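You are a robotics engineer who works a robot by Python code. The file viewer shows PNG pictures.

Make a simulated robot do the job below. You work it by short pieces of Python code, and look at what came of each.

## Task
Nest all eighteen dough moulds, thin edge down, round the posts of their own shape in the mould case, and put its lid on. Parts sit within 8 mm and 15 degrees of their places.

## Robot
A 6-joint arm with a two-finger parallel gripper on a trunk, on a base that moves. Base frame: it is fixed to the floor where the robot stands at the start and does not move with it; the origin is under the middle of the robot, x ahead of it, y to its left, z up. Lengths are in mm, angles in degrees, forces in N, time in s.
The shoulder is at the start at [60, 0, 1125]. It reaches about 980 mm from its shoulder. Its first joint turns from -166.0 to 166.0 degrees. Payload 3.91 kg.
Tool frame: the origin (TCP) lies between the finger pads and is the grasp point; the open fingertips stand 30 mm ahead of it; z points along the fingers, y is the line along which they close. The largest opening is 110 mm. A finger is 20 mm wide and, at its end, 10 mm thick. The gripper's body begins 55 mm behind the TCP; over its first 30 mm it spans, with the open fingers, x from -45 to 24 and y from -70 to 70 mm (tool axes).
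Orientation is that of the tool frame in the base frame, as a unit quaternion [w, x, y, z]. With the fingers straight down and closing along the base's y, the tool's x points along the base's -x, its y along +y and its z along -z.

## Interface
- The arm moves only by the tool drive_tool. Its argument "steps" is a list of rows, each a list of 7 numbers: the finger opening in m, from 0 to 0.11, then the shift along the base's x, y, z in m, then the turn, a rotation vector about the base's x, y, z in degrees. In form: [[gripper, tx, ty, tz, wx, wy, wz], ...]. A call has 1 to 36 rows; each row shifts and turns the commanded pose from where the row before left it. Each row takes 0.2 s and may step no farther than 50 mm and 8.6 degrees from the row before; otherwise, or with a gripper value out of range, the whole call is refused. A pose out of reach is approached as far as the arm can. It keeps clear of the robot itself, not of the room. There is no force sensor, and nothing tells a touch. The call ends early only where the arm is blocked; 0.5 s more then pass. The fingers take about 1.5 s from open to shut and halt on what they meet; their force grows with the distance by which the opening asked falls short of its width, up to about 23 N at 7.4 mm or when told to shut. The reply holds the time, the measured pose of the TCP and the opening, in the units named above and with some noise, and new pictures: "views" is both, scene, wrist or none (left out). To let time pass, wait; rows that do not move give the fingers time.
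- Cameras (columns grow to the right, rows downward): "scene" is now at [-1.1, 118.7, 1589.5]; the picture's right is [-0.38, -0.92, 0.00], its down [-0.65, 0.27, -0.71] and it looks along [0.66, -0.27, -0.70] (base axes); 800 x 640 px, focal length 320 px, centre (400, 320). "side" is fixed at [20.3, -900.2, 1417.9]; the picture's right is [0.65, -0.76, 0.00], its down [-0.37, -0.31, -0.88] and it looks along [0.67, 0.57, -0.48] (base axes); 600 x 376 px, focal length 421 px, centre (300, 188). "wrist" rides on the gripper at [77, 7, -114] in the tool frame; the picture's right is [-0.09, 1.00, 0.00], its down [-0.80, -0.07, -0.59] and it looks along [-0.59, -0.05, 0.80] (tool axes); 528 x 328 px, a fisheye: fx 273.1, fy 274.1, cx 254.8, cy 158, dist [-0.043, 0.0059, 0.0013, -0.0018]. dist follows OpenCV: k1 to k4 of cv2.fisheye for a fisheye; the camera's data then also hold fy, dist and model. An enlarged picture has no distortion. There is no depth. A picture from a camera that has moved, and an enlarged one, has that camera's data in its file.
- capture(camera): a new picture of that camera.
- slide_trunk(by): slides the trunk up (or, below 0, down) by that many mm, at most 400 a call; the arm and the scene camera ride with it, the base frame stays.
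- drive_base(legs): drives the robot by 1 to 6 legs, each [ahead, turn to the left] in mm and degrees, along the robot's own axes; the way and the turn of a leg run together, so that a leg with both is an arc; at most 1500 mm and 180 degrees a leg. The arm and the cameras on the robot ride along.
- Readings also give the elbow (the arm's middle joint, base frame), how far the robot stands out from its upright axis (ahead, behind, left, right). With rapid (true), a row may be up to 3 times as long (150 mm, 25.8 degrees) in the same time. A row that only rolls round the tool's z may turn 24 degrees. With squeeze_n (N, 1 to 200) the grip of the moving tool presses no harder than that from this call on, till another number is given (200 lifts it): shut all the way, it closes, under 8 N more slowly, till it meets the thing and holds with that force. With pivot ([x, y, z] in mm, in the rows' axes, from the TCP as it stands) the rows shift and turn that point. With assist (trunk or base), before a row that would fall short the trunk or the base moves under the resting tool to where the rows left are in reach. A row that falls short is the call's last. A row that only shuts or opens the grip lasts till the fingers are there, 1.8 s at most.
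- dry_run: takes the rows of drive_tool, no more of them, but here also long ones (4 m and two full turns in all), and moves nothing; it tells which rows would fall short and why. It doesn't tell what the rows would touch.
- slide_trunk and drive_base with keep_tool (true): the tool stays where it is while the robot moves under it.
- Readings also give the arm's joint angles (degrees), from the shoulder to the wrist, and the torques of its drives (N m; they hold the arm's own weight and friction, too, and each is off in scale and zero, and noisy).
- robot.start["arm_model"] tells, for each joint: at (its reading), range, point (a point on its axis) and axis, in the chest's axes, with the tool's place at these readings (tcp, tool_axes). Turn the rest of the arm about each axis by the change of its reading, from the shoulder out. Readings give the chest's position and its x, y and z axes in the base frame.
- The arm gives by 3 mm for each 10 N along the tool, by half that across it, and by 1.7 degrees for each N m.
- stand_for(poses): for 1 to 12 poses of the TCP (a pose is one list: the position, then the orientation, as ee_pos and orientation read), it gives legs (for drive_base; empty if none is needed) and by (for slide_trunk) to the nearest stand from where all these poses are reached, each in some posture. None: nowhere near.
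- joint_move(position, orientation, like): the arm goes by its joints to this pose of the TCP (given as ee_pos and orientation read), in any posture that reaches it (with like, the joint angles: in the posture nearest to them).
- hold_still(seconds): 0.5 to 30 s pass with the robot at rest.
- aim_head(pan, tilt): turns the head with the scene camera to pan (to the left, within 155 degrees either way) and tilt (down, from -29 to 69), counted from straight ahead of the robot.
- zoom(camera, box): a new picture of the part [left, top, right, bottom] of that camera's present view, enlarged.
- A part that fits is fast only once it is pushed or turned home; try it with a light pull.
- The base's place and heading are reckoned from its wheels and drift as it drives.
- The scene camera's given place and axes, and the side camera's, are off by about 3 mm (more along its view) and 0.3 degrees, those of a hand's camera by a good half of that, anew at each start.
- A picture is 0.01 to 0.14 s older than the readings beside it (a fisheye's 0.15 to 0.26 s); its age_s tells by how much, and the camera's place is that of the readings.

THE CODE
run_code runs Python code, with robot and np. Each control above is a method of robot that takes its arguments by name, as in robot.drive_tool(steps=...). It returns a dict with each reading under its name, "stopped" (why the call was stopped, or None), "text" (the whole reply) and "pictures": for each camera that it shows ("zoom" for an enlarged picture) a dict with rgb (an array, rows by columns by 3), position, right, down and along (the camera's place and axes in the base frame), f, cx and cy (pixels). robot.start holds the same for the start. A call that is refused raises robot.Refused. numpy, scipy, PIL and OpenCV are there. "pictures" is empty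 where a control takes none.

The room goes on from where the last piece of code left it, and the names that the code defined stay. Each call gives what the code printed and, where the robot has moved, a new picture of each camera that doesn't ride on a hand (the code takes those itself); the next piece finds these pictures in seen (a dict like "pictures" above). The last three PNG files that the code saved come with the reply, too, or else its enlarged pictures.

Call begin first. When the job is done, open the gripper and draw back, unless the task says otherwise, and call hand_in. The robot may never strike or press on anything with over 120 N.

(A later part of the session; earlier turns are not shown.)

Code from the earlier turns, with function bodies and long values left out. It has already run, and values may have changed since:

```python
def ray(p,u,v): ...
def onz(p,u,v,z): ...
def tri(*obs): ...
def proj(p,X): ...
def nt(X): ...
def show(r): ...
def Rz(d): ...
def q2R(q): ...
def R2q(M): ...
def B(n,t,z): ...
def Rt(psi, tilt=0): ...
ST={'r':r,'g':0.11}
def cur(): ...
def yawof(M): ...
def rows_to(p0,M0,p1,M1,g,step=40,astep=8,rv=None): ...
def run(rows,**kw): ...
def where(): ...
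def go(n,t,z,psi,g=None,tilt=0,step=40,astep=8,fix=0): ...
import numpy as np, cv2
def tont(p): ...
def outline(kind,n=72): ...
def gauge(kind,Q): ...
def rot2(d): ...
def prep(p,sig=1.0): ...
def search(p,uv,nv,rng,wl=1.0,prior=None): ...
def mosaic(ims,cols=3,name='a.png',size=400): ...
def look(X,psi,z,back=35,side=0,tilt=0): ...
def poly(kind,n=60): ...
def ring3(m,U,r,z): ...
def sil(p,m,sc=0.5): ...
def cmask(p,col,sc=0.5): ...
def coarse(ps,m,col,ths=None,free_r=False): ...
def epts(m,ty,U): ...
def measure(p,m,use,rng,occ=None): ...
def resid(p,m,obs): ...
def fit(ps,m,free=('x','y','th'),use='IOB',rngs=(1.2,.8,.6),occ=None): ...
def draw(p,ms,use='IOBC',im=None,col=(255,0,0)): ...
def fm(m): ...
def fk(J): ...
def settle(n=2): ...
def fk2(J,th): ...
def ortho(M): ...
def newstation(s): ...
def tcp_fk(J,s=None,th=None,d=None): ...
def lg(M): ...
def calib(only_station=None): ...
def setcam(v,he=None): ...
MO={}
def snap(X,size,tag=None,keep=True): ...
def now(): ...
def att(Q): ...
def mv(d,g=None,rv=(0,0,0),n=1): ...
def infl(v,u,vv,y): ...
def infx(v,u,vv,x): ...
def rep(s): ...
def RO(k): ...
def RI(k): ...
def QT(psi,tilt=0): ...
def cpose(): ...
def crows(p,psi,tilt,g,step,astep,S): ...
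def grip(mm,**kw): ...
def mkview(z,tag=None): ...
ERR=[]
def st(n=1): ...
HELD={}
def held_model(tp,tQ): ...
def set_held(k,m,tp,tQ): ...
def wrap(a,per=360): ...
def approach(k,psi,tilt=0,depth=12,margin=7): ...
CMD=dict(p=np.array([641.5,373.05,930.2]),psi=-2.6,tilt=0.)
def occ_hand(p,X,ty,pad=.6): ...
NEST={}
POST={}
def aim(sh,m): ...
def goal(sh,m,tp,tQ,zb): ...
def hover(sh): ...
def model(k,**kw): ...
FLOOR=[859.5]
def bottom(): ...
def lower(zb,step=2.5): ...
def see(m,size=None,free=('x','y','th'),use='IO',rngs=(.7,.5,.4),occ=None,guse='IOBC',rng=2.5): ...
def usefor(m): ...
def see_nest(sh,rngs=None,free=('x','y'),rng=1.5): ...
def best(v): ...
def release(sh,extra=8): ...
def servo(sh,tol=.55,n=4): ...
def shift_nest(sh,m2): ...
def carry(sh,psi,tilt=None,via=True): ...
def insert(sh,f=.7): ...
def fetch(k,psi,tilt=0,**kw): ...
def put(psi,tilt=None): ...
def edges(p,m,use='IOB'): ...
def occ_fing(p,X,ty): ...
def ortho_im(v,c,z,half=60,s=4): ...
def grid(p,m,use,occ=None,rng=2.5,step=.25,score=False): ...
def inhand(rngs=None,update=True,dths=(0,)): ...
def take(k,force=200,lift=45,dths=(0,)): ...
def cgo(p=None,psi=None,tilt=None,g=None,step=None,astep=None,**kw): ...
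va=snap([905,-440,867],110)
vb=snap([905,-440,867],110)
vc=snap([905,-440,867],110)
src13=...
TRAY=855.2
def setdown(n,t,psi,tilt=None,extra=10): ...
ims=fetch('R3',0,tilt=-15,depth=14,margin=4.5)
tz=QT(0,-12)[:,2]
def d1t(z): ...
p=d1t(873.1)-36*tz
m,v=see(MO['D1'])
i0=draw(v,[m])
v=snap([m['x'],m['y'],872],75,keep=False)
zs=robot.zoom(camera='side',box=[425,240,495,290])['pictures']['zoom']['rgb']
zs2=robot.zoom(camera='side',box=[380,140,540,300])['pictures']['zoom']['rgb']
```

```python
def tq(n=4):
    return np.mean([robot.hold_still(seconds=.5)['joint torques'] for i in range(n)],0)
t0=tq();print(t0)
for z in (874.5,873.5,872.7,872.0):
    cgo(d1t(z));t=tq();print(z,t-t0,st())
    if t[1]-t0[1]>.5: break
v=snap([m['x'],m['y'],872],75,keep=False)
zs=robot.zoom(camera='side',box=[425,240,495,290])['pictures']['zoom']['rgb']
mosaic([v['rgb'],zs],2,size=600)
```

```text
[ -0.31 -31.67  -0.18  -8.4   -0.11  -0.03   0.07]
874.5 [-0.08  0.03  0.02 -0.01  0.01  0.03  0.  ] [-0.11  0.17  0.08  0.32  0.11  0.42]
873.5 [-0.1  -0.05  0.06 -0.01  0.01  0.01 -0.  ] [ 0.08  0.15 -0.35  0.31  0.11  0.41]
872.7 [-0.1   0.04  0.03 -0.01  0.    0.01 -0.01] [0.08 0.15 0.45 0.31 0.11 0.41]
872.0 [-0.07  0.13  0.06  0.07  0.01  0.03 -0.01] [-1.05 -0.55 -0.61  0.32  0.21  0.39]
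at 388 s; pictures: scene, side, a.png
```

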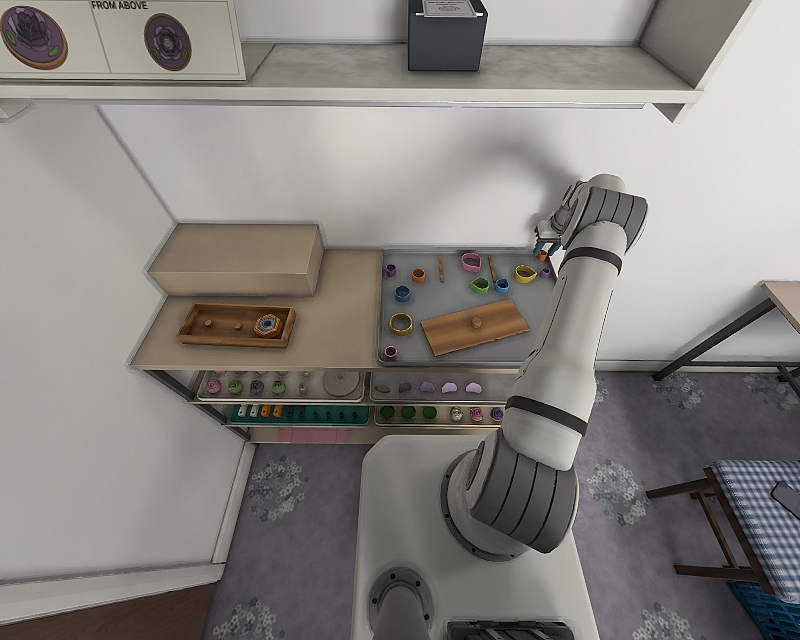

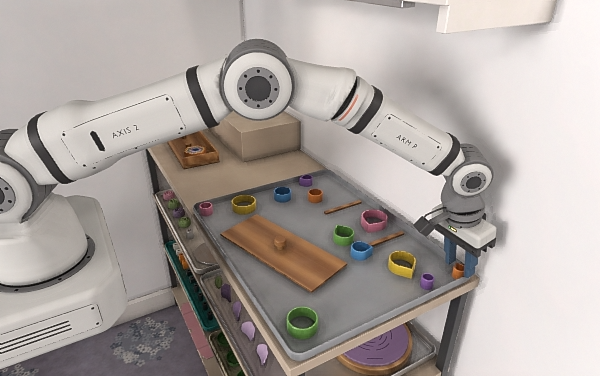

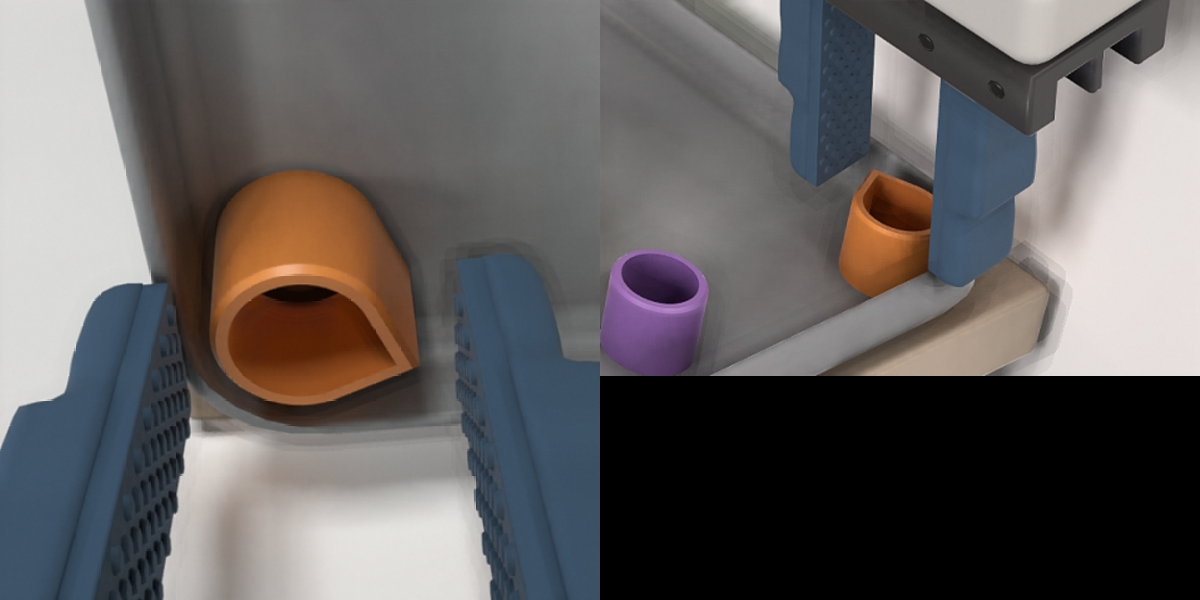

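```python
cgo(d1t(872.3));st()
w=setcam(mkview(ST['w']));set_held('D1',MO['D1'],w['tp'],w['tM'])
print(grip(0,squeeze_n=8));st();print(ST['r']['opening'])
cgo(dz=2,step=1);st()
m,mt,v,d=inhand(dths=(-20,-15,-10,-5,0,5));print(HELD['c'],d,fm(m),mt['sx'],mt['sy'])
zs=robot.zoom(camera='side',box=[425,240,495,290])['pictures']['zoom']['rgb']
mosaic([draw(v,[m]),zs],2,size=600)
```

```text
23.9
23.9
[-2.32  0.32 26.28] [  4.28   2.05  -1.08 -23.27] k=D x=926.20 y=-424.81 z=878.45 th=44.90 ro=11.80 ri=9.53 h=22.20 dib=1.30 sx=-0.09 sy=-0.06 res=0.05 n=50 -0.14999375883962204 0.012481180304970096
at 392 s; pictures: scene, side, a.png
```

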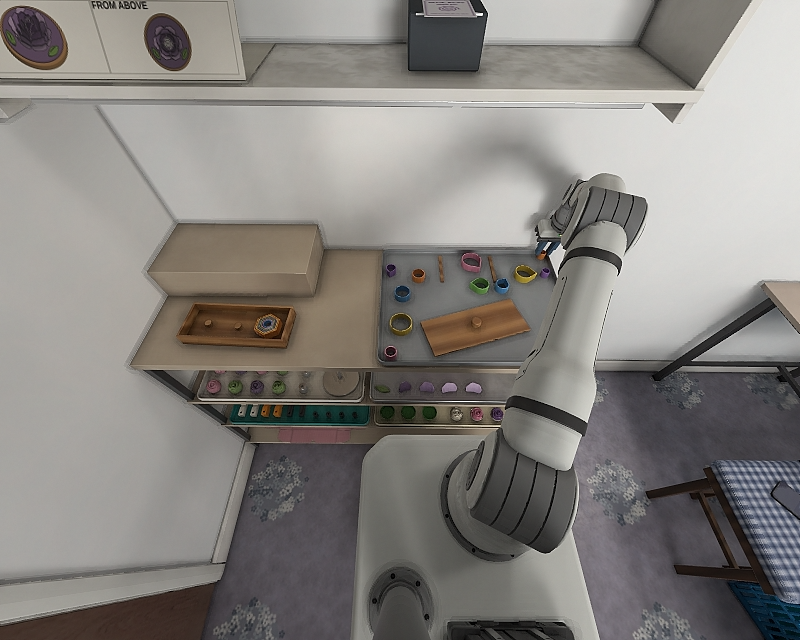

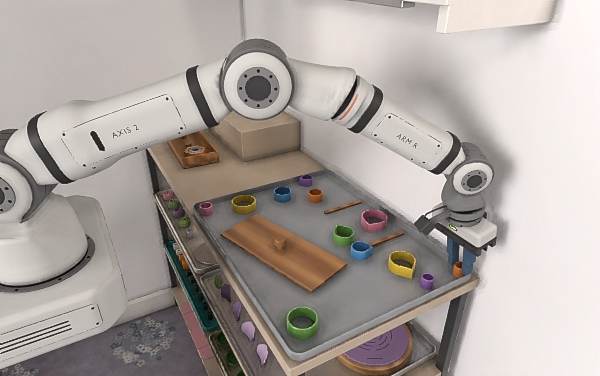

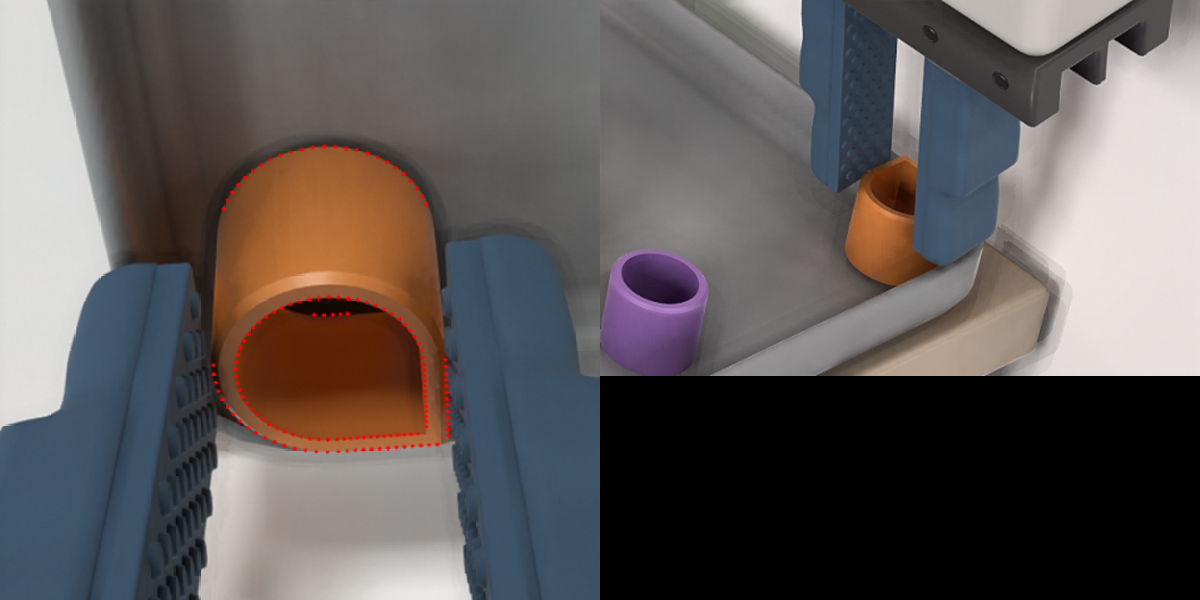

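```python
cgo(CMD['p']+[-26,24,0],step=4);st()
m,mt,v,d=inhand();print(d,fm(m))
cgo(dz=-1.5,step=1);h=held_model(*cpose());grip(36,squeeze_n=200);settle(1);HELD.clear()
cgo(dz=10,step=5);st()
m,v=see(model('D1',x=h['x'],y=h['y'],th=h['th']),occ=occ_hand);MO['D1']=m;print(fm(m));i0=draw(v,[m])
tz=QT(0,-12)[:,2];ST['tz']=tz;ST['tgt']=np.array([m['x']+1,m['y'],m['z']])-tz*(30-15)
cgo(ST['tgt']-tz*20,step=6)
m,v=take('D1');i1=draw(v,[m]);print(fm(m))
mosaic([i0,i1],2,size=528)
```

```text
[ 0.13  0.01 -0.19 -0.25] k=D x=900.22 y=-401.33 z=878.17 th=44.55 ro=11.80 ri=9.53 h=22.20 dib=1.30 sx=-0.05 sy=-0.13 res=0.03 n=50
k=D x=899.45 y=-401.95 z=877.40 th=44.90 ro=11.80 ri=9.53 h=22.20 dib=1.30 res=0.05 n=115
D1 err at grasp [-0.65 -0.54 -0.34  0.25  0.2   0.43] opening 23.1 width 23.6 in-hand c [-0.07  0.22 15.78] moved [ 0.72  0.03 -0.92 -0.41] res 0.02 tilt -1.4 0.1
k=D x=900.30 y=-402.13 z=921.31 th=44.41 ro=11.80 ri=9.53 h=22.20 dib=1.30 sx=0.08 sy=-0.00 res=0.02 n=39
at 403 s; pictures: scene, side, a.png
```

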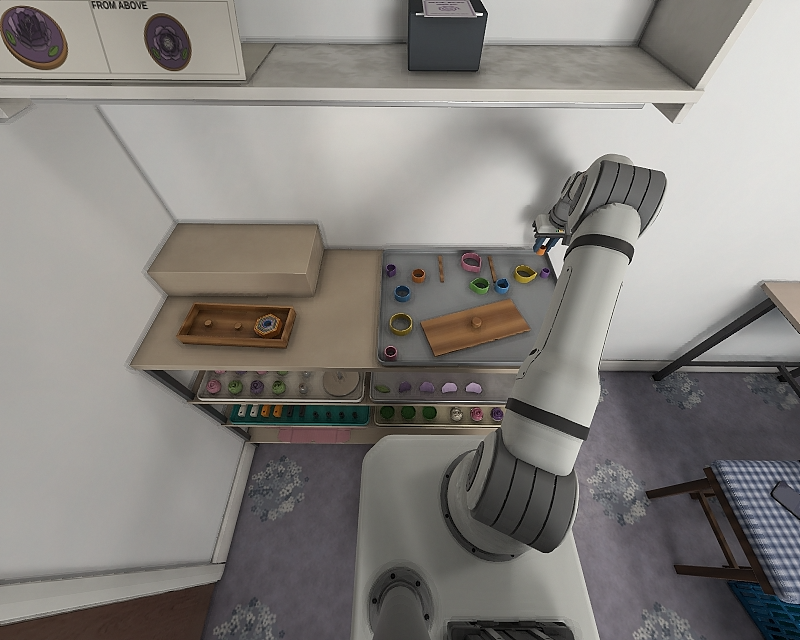

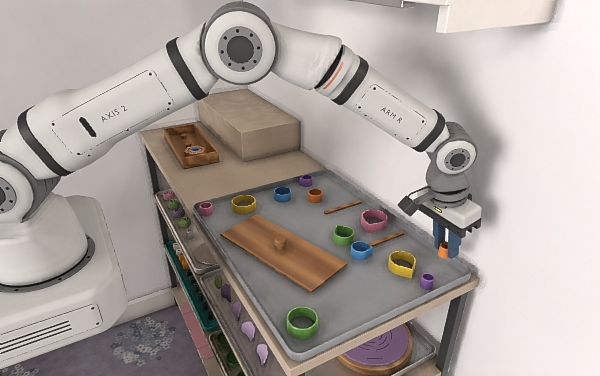

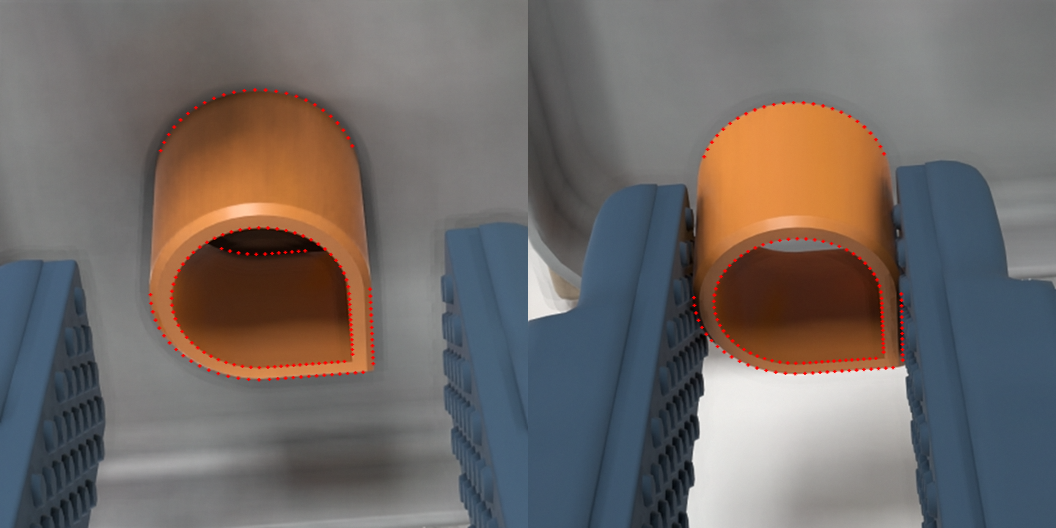

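```python
cgo(CMD['p']+[-70,20,15])
i0=setdown(735,-110,-45)
cgo(z=962);cgo([650,150,962],0,0,g=.07)
PV=[]
for dn,dt,z,psi in [(0,0,935,-2.5),(-25,0,930,-2.5),(35,0,935,-2.5),(0,-10,935,50),(0,0,935,-50)]:
    if not PV: cgo([636+dn,457+dt,962],psi)
    cgo([636+dn,457+dt,z],psi);st();PV.append(snap([636,457,870],42))
m=dict(k='D',x=635.8,y=456.9,z=873.5,th=-2.5,ro=8.2,ri=5.,h=12.5,ch=.5)
out=[]
for v in PV:
    q=fit([v],grid(v,m,'OB',None,2.5),free=('x','y'),use='OB',rngs=(.6,.5,.4));out.append(q);print(fm(q))
mosaic([draw(v,[q],'OB') for v,q in zip(PV,out)]+[i0],3,size=450)
```

```text
before setdown moved [-0.01  0.01  0.06  0.22] tilt -1.3 1.3
D1 set down k=D x=734.25 y=-109.50 z=877.40 th=-0.29 ro=11.80 ri=9.53 h=22.20 dib=1.30 res=0.07 n=115
k=D x=635.45 y=456.97 z=873.50 th=-2.50 ro=8.20 ri=5.00 h=12.50 ch=0.50 res=0.06 n=64
k=D x=635.30 y=456.11 z=873.50 th=-2.50 ro=8.20 ri=5.00 h=12.50 ch=0.50 res=0.08 n=66
k=D x=636.23 y=457.39 z=873.50 th=-2.50 ro=8.20 ri=5.00 h=12.50 ch=0.50 res=0.09 n=60
k=D x=635.93 y=456.58 z=873.50 th=-2.50 ro=8.20 ri=5.00 h=12.50 ch=0.50 res=0.07 n=52
k=D x=635.95 y=456.70 z=873.50 th=-2.50 ro=8.20 ri=5.00 h=12.50 ch=0.50 res=0.03 n=52
at 428 s; pictures: scene, side, a.png
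```

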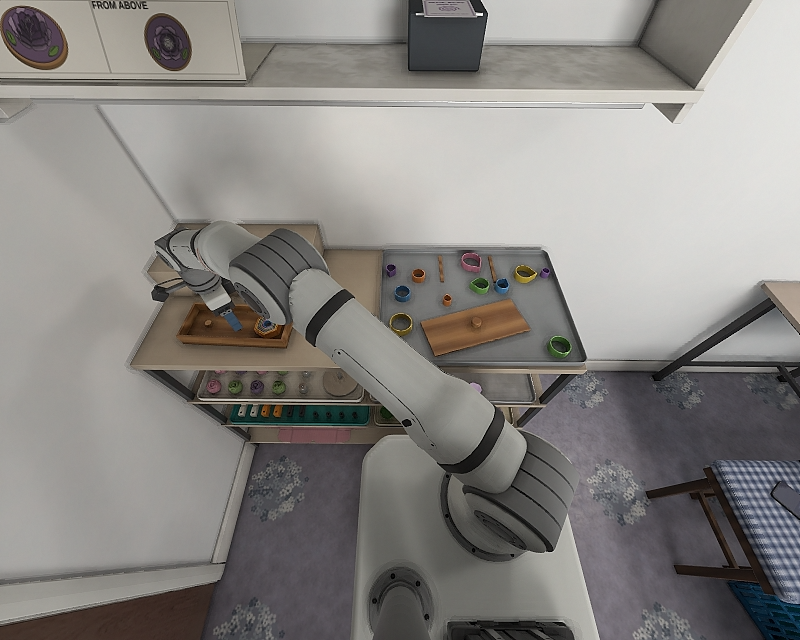

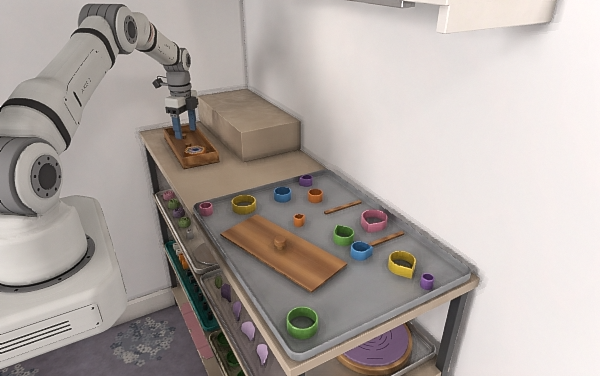

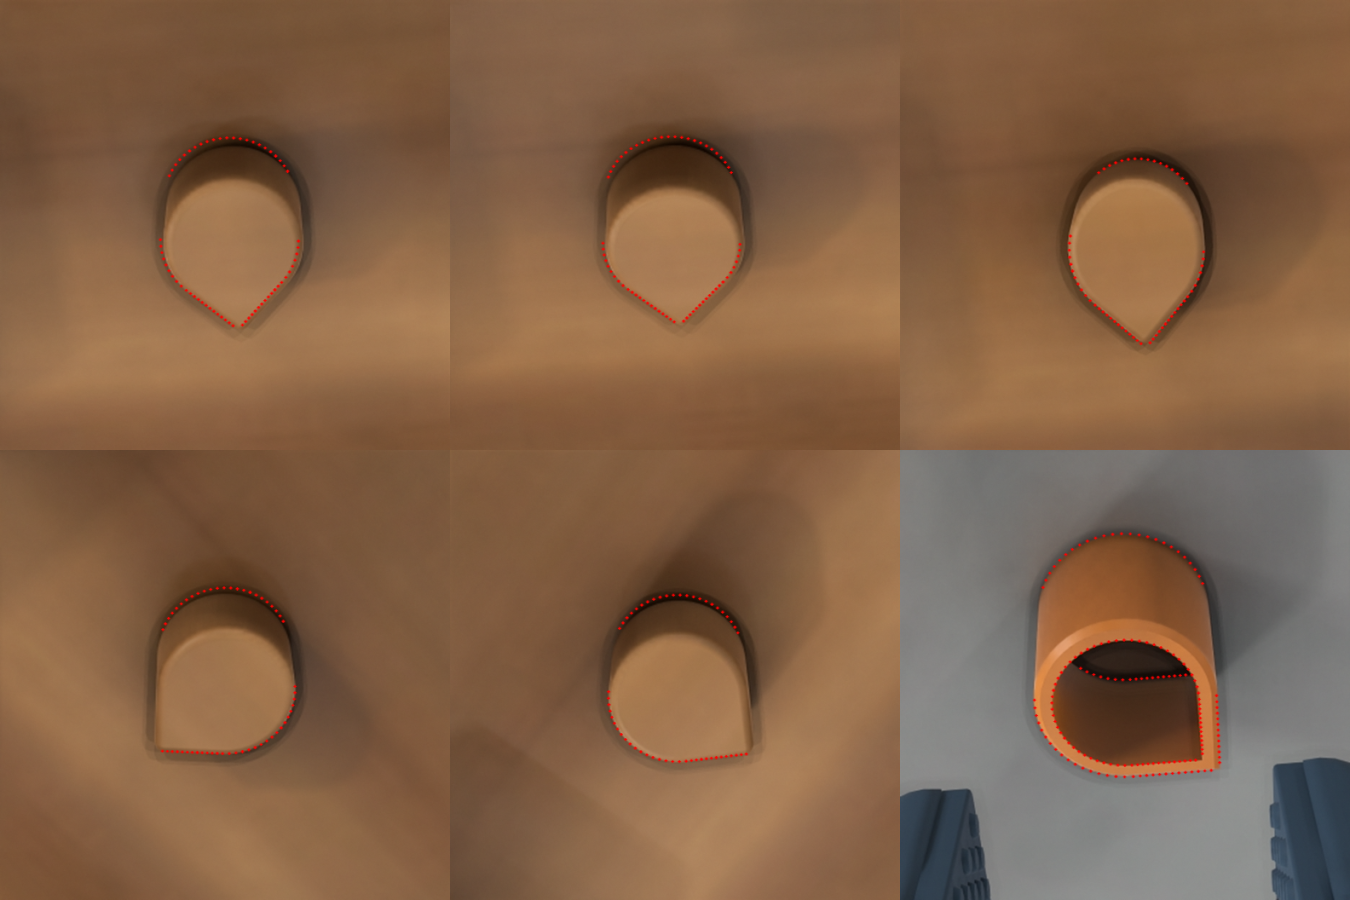

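```python
out=[fit([v],dict(m,x=635.9,y=457.),free=('x','y'),use='O',rngs=(.6,.5,.4)) for v in PV];print([(round(q['x'],2),round(q['y'],2)) for q in out])
POST['D']=dict(m,x=float(np.mean([q['x'] for q in out])),y=float(np.mean([q['y'] for q in out])));NEST['D']=dict(POST['D'])
def usefor(m): return 'O' if m['ro']<9 else 'IO'
def see_nest(sh,rngs=None,free=('x','y'),rng=1.5):
    m0=NEST[sh]
    v=snap([m0['x'],m0['y'],m0['z']],2.9*m0['ro']+30,keep=False)
    m=fit([v],grid(v,m0,'O' if m0['ro']<9 else 'IOB',occ_hand,min(rng,1.25) if m0['ro']<9 else rng),free=free,use=usefor(m0),rngs=(.6,.5,.4),occ=occ_hand)
    return m,v
ims=fetch('D1',MO['D1']['th'],depth=15,margin=6)
ims.append(carry('D',-2.5));ims.append(hover('D'))
mosaic(ims,2,size=500)
```

```text
[(635.44, 457.01), (635.32, 456.27), (636.15, 457.41), (635.89, 456.55), (635.97, 456.72)]
D1 seen shift [ 0.07 -0.82 -0.39] res 0.02 n 116
D1 err at grasp [ 0.86  0.79  0.61 -0.06  0.1   0.18] opening 23.4 width 23.6 in-hand c [-0.9   0.14 16.18] moved [ 1.49 -0.07 -0.88  0.1 ] res 0.04 tilt -0.2 -0.3
carry: psi -2.0 err [-0.21  0.77  0.19  0.18  0.06  0.36] in-hand moved [-0.14 -0.01 -2.67  0.15] tilt 0.1 0.1 | nest shift 0.04 -0.11 res 0.05 n 44
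hover: err [0.25 0.95 0.73 0.18 0.05 0.36] in-hand moved [-0.04  0.02  0.14 -0.04] | nest shift -0.70 0.17 res 0.01 n 21 correction [-0.98  0.03 -0.41] 0.04
at 450 s; pictures: scene, side, a.png
```

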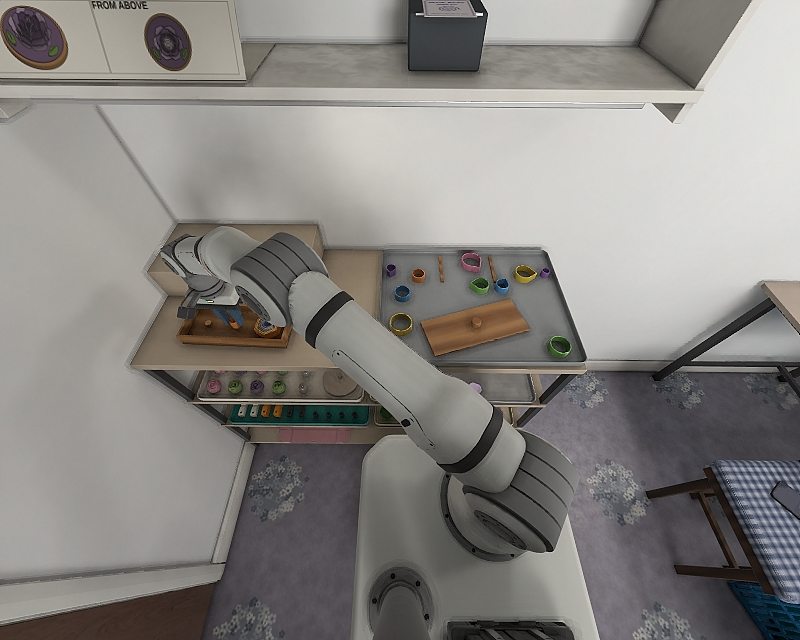

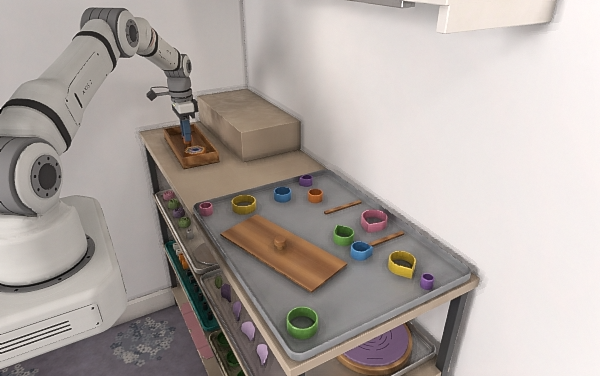

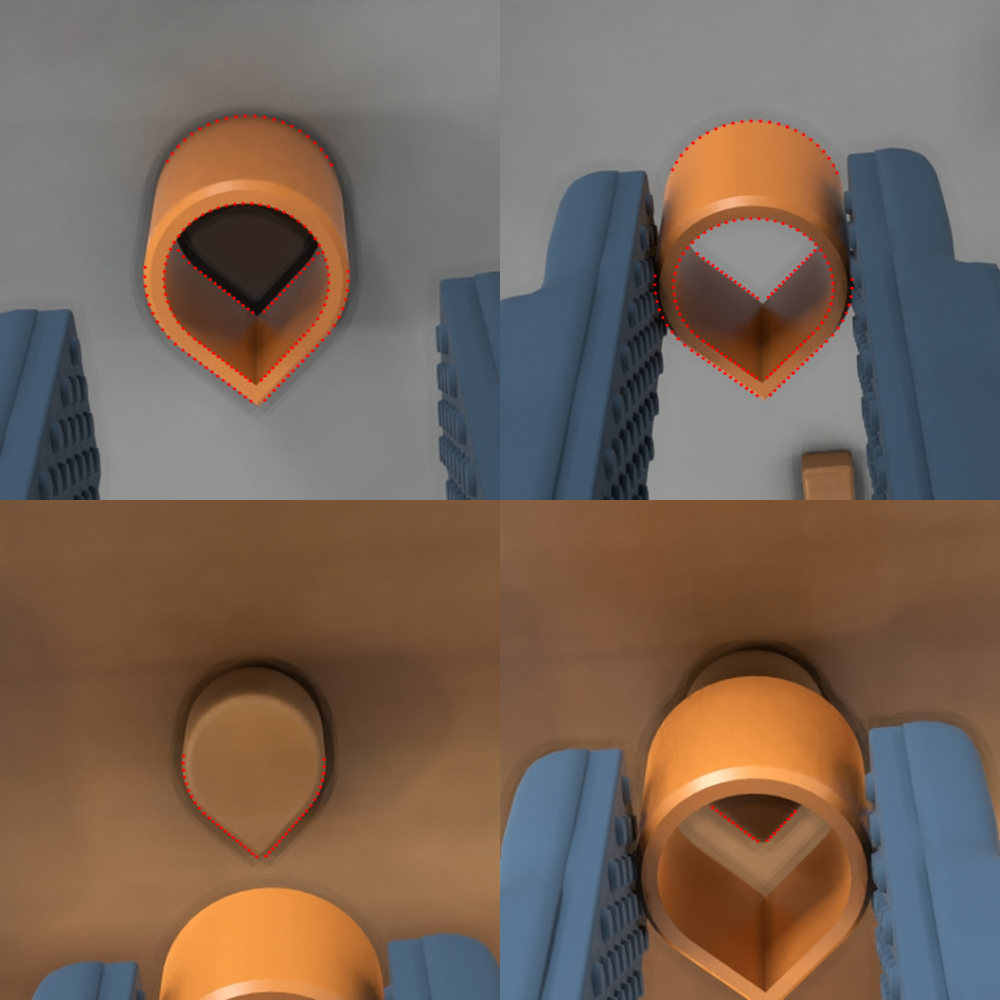

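```python
c=ST['corr'].copy();c[2]=0;cgo(CMD['p']+.7*c)
ok,i0=servo('D');ims=[i0]
if ok:
    ok,i1=insert('D');ims.append(i1)
    if ok: ims.append(release('D'))
mosaic(ims,3,size=500)
```

```text
hover: err [ 0.82  0.22  1.01  0.26 -0.01  0.26] in-hand moved [-0.    0.    0.01  0.03] | nest shift 0.11 -0.33 res 0.01 n 24 correction [ 0.08 -0.06 -0.55] 0.11
lower to 870.5: err [ 0.5   0.93  1.54  0.26 -0.01  0.36] slip [ 0.02  0.   -0.03  0.03] tilt 0.2 0.0 tq [-31.63, -8.28]
NOT OK
at 452 s; pictures: scene, side, a.png
```

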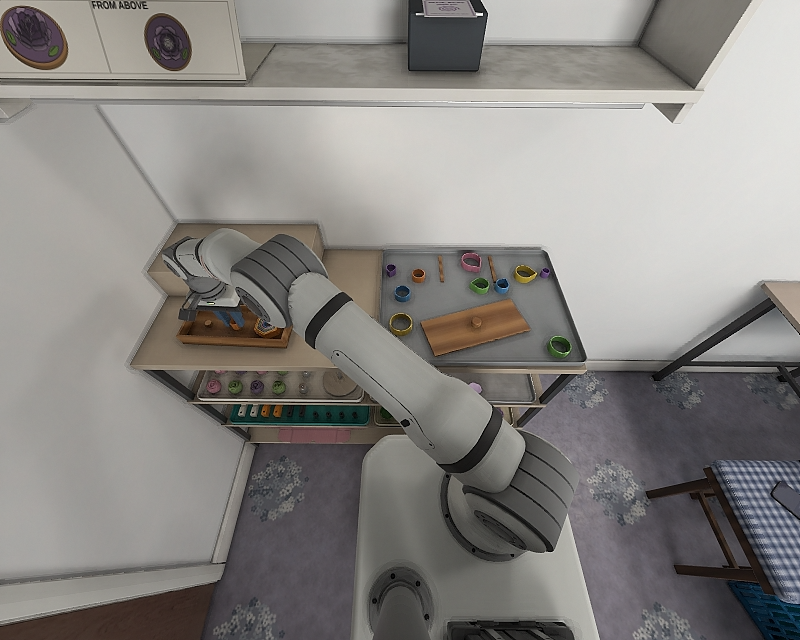

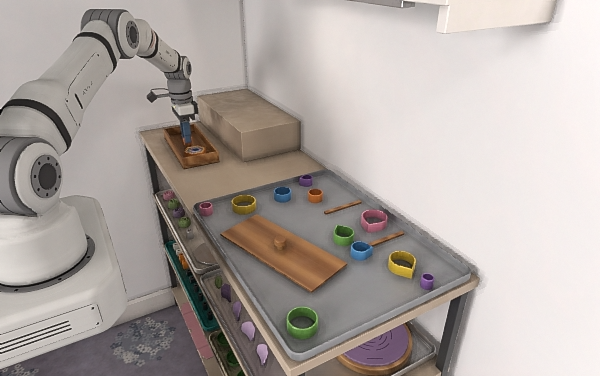

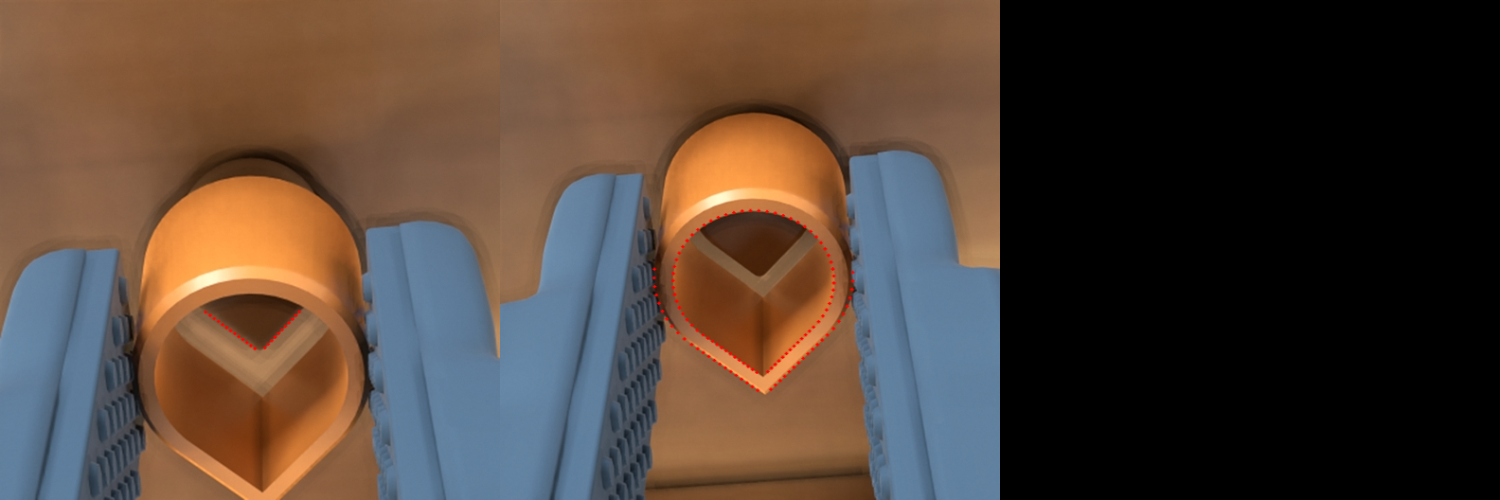

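```python
def lower(zb,step=2.5):
    t0=np.array(ST['r']['joint torques']);e0=ERR[-1]
    cgo(dz=zb-bottom(),step=step);e=st();hm,mt,v,d=inhand(update=False);dt=np.array(ST['r']['joint torques'])-t0
    print('lower to %.1f: err'%zb,e[:3],'slip',d,'tilt %.1f %.1f'%(mt['sx'],mt['sy']),'dtq',dt[[0,1,3]])
    ok=abs(d[2])<.8 and e[2]<2.3 and np.hypot(d[0],d[1])<.8 and dt[1]<1.5
    return ok,draw(v,[hm],'IO')
ok,i1=lower(867);ims=[i1]
if ok:
    ok,i2=lower(FLOOR[0]+.6);ims.append(i2)
    if ok: ims.append(release('D'))
mosaic(ims,3,size=500)
```

```text
lower to 867.0: err [0.16 0.25 1.01] slip [0.   0.05 0.   0.66] tilt 1.0 -0.0 dtq [ 0.    0.31 -0.02]
lower to 861.6: err [0.64 0.2  0.58] slip [ 0.36 -0.13 -0.8  -0.18] tilt 0.5 0.5 dtq [-0.01 -0.57  0.13]
D1 placed at 635.6 456.7 top z 883.1 res 0.03; offsets from innermost (x,y,turn): [(0.0, 0.0, -0.4)]
at 459 s; pictures: scene, side, a.png
```

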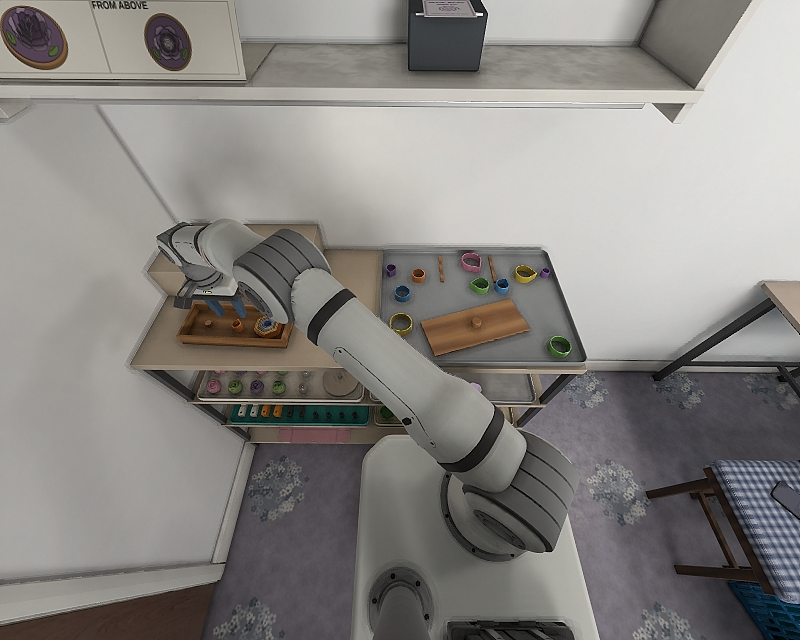

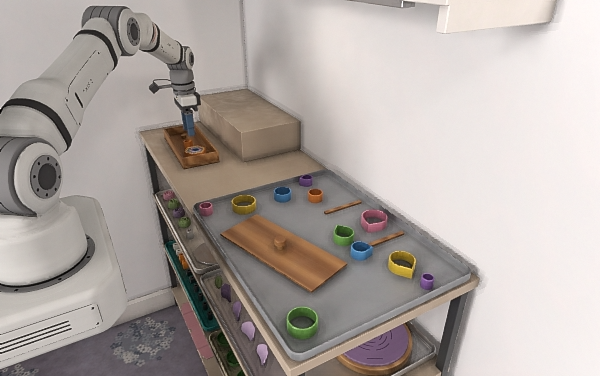

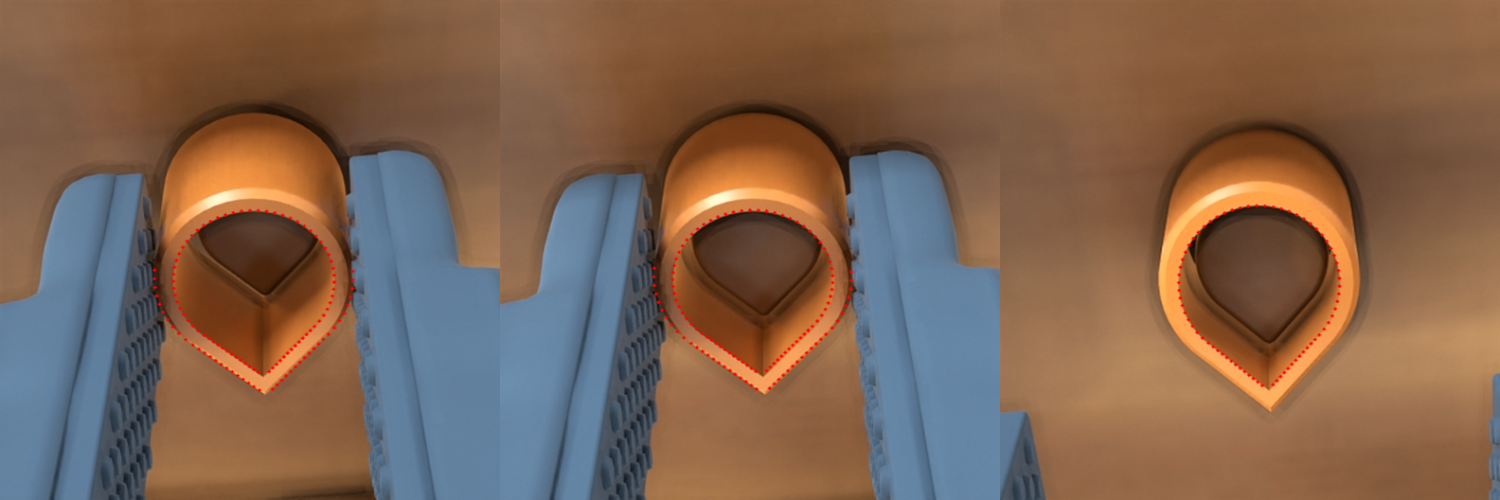

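```python
def fetch(k,psi,tilt=0,dths=(0,),**kw):
    cgo(z=max(CMD['p'][2],962))
    if CMD['p'][1]>200: cgo([650,150,CMD['p'][2]])
    v=approach(k,psi,tilt,**kw);i0=draw(v,[MO[k]])
    if MO[k]['res']>.15: mosaic([i0]);raise RuntimeError('poor fit')
    m,v=take(k,dths=dths)
    if abs(ST['r']['opening']-2*RO(k))>1.5 or m['res']>.2: mosaic([i0,draw(v,[m])],2,size=500);raise RuntimeError('odd grip')
    return [i0,draw(v,[m])]
print(fm(MO['D2']))
ims=fetch('D2',121,depth=14,margin=3.5,dths=(-6,-3,0,3,6))
mosaic(ims,2,size=500)
```

```text
k=D x=852.85 y=53.35 z=877.40 th=170.24 ro=15.40 ri=13.13 h=22.20 dib=1.30 res=0.05 n=106
D2 seen shift [-0.29 -0.44  0.5 ] res 0.05 n 117
D2 err at grasp [ 0.77  0.84  0.33  0.01  0.26 -0.05] opening 30.6 width 30.8 in-hand c [ 1.69  0.2  16.41] moved [ 0.73 -1.22 -0.25 -9.1 ] res 0.09 tilt -0.2 -0.3
at 472 s; pictures: scene, side, a.png
```

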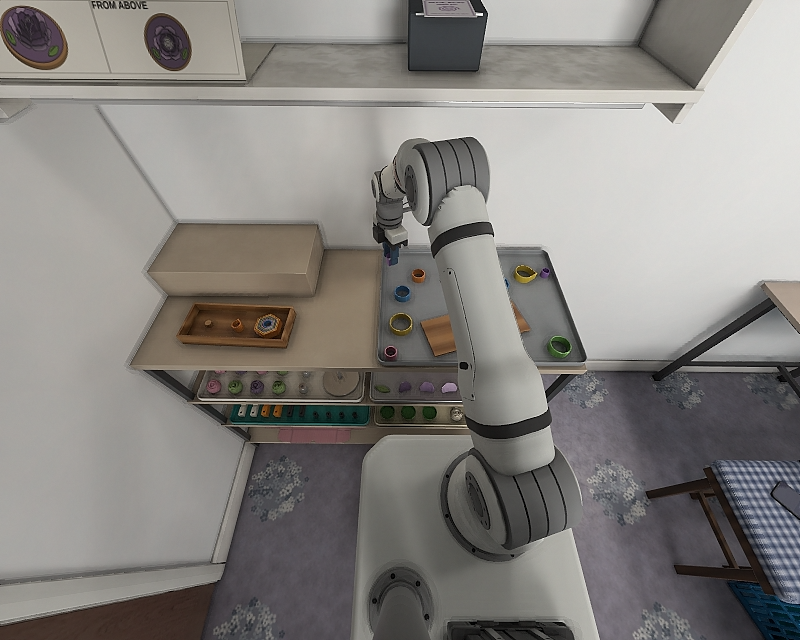

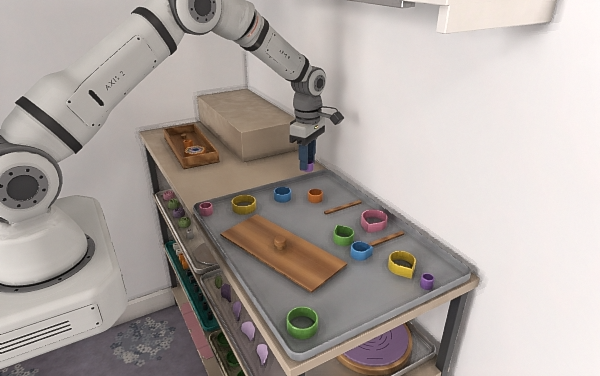

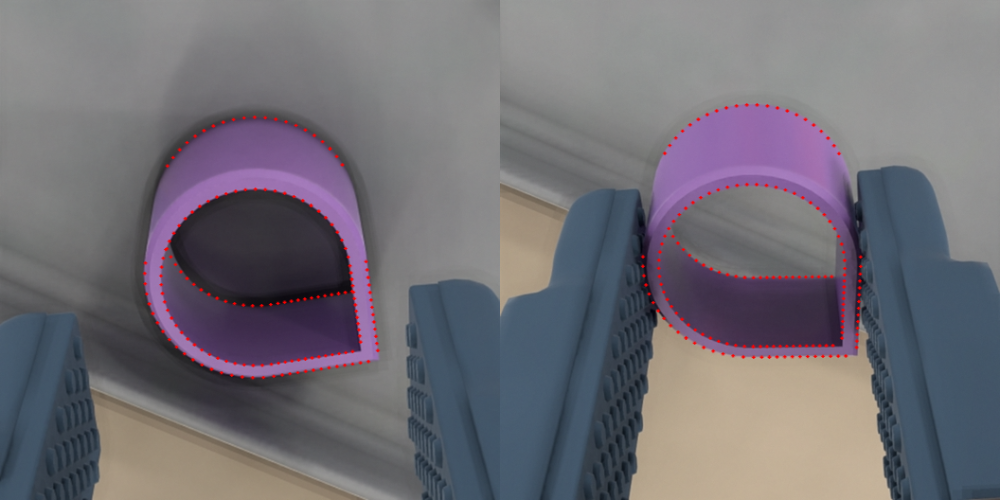

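```python
ims=put(-43)
mosaic(ims,2,size=450)
for k in ('D3','D4','D5','D6'): print(k,fm(MO[k]))
```

```text
carry: psi -43.2 err [0.43 0.36 0.63 0.03 0.04 0.26] in-hand moved [-0.79  0.83 -0.77  3.25] tilt 0.4 0.7 | nest shift -0.31 -0.44 res 0.03 n 115
hover: err [0.14 1.   0.02 0.02 0.04 0.47] in-hand moved [-0.01  0.01  0.02 -0.01] | nest shift -0.28 0.40 res 0.15 n 64 correction [-0.19 -0.15  0.28] -0.21
lower to 880.5: err [0.61 1.4  0.76] slip [-0.01 -0.01 -0.02 -0.06] tilt 0.5 0.8 dtq [ 0.03  0.36 -0.05]
   recentre [-0.06 -0.49  0.  ] res 0.08 n 75
lower to 873.0: err [-0.52  0.33  0.62] slip [-0.    0.01  0.05  0.27] tilt 0.9 0.9 dtq [ 0.09 -0.07  0.05]
   recentre [0.55 0.43 0.  ] res 0.09 n 83
lower to 862.0: err [-0.18  1.09  0.5 ] slip [ 0.06 -0.08 -0.11  0.09] tilt 1.0 0.8 dtq [-0.16 -0.36  0.04]
D2 placed at 635.6 457.5 top z 883.6 res 0.05; offsets from innermost (x,y,turn): [(0.0, 0.0, -0.3), (-0.2, 0.8, 0.6)]
D3 k=D x=790.67 y=-275.56 z=877.40 th=-30.57 ro=19.00 ri=16.73 h=22.20 dib=1.30 res=0.04 n=118
D4 k=D x=791.29 y=-213.84 z=877.40 th=85.81 ro=22.60 ri=20.33 h=22.20 dib=1.30 res=0.12 n=111
D5 k=D x=841.11 y=-350.30 z=877.40 th=-99.65 ro=26.20 ri=23.93 h=22.20 dib=1.30 res=0.06 n=113
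D6 k=D x=891.35 y=-196.41 z=877.40 th=-147.72 ro=29.80 ri=27.53 h=22.20 dib=1.30 res=0.10 n=120
at 495 s; pictures: scene, side, a.png
```

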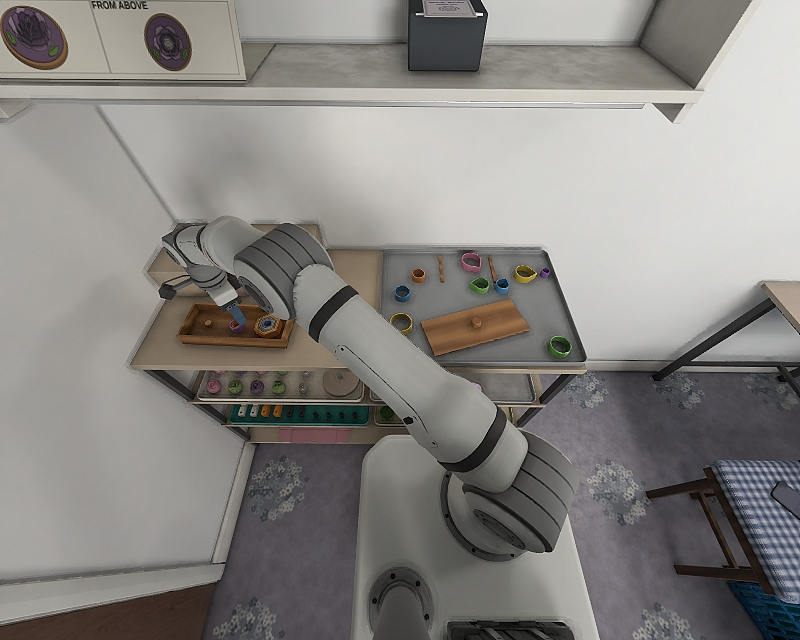

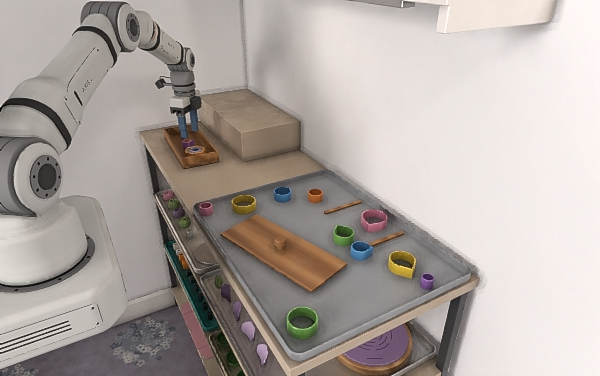

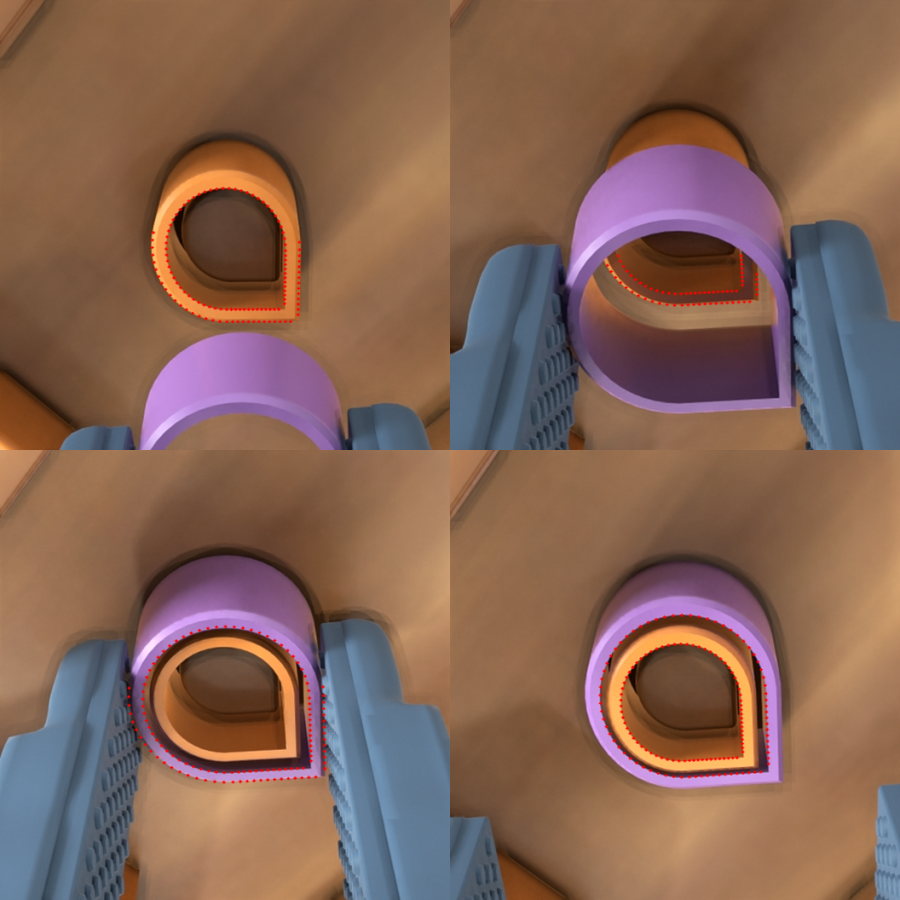

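```python
ims=fetch('D3',-5,depth=14,margin=4.5,dths=(-4,0,4));ims+=put(23)
mosaic(ims,3,size=400)
```

```text
D3 seen shift [ 0.15 -0.85  0.12] res 0.04 n 117
D3 err at grasp [-0.06  0.72  0.   -0.04  0.12  0.39] opening 37.6 width 38.0 in-hand c [ 0.1   0.2  16.27] moved [-0.21  0.02 -0.26  0.23] res 0.06 tilt 0.4 -0.2
carry: psi 23.1 err [0.19 1.61 0.16 0.04 0.19 0.25] in-hand moved [ 0.02 -0.02 -0.05  0.16] tilt 0.4 0.2 | nest shift -0.55 0.14 res 0.04 n 113
hover: err [0.43 1.24 0.04 0.11 0.12 0.13] in-hand moved [ 0.02  0.01 -0.04  0.01] | nest shift 0.30 -0.39 res 0.13 n 76 correction [ 0.07 -0.2   0.1 ] 0.11
lower to 880.5: err [0.5  0.98 0.72] slip [ 0.01  0.01 -0.03  0.  ] tilt 0.7 0.1 dtq [-0.02  0.3   0.16]
   recentre [-0.34  0.25  0.  ] res 0.05 n 82
lower to 873.0: err [ 0.67  1.61 -0.29] slip [ 0.1   0.08 -0.33 -0.24] tilt 0.5 0.6 dtq [ 0.01 -0.21  0.03]
   recentre [-0.69  0.01  0.  ] res 0.04 n 90
lower to 862.0: err [1.37 1.13 1.27] slip [ 0.11  0.04 -0.3  -0.32] tilt 0.0 0.4 dtq [-0.05 -0.29  0.07]
D3 placed at 635.4 456.8 top z 882.8 res 0.04; offsets from innermost (x,y,turn): [(0.0, 0.0, 0.0), (-0.2, 0.8, 0.2), (0.3, 0.5, 0.2)]
at 529 s; pictures: scene, side, a.png
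```

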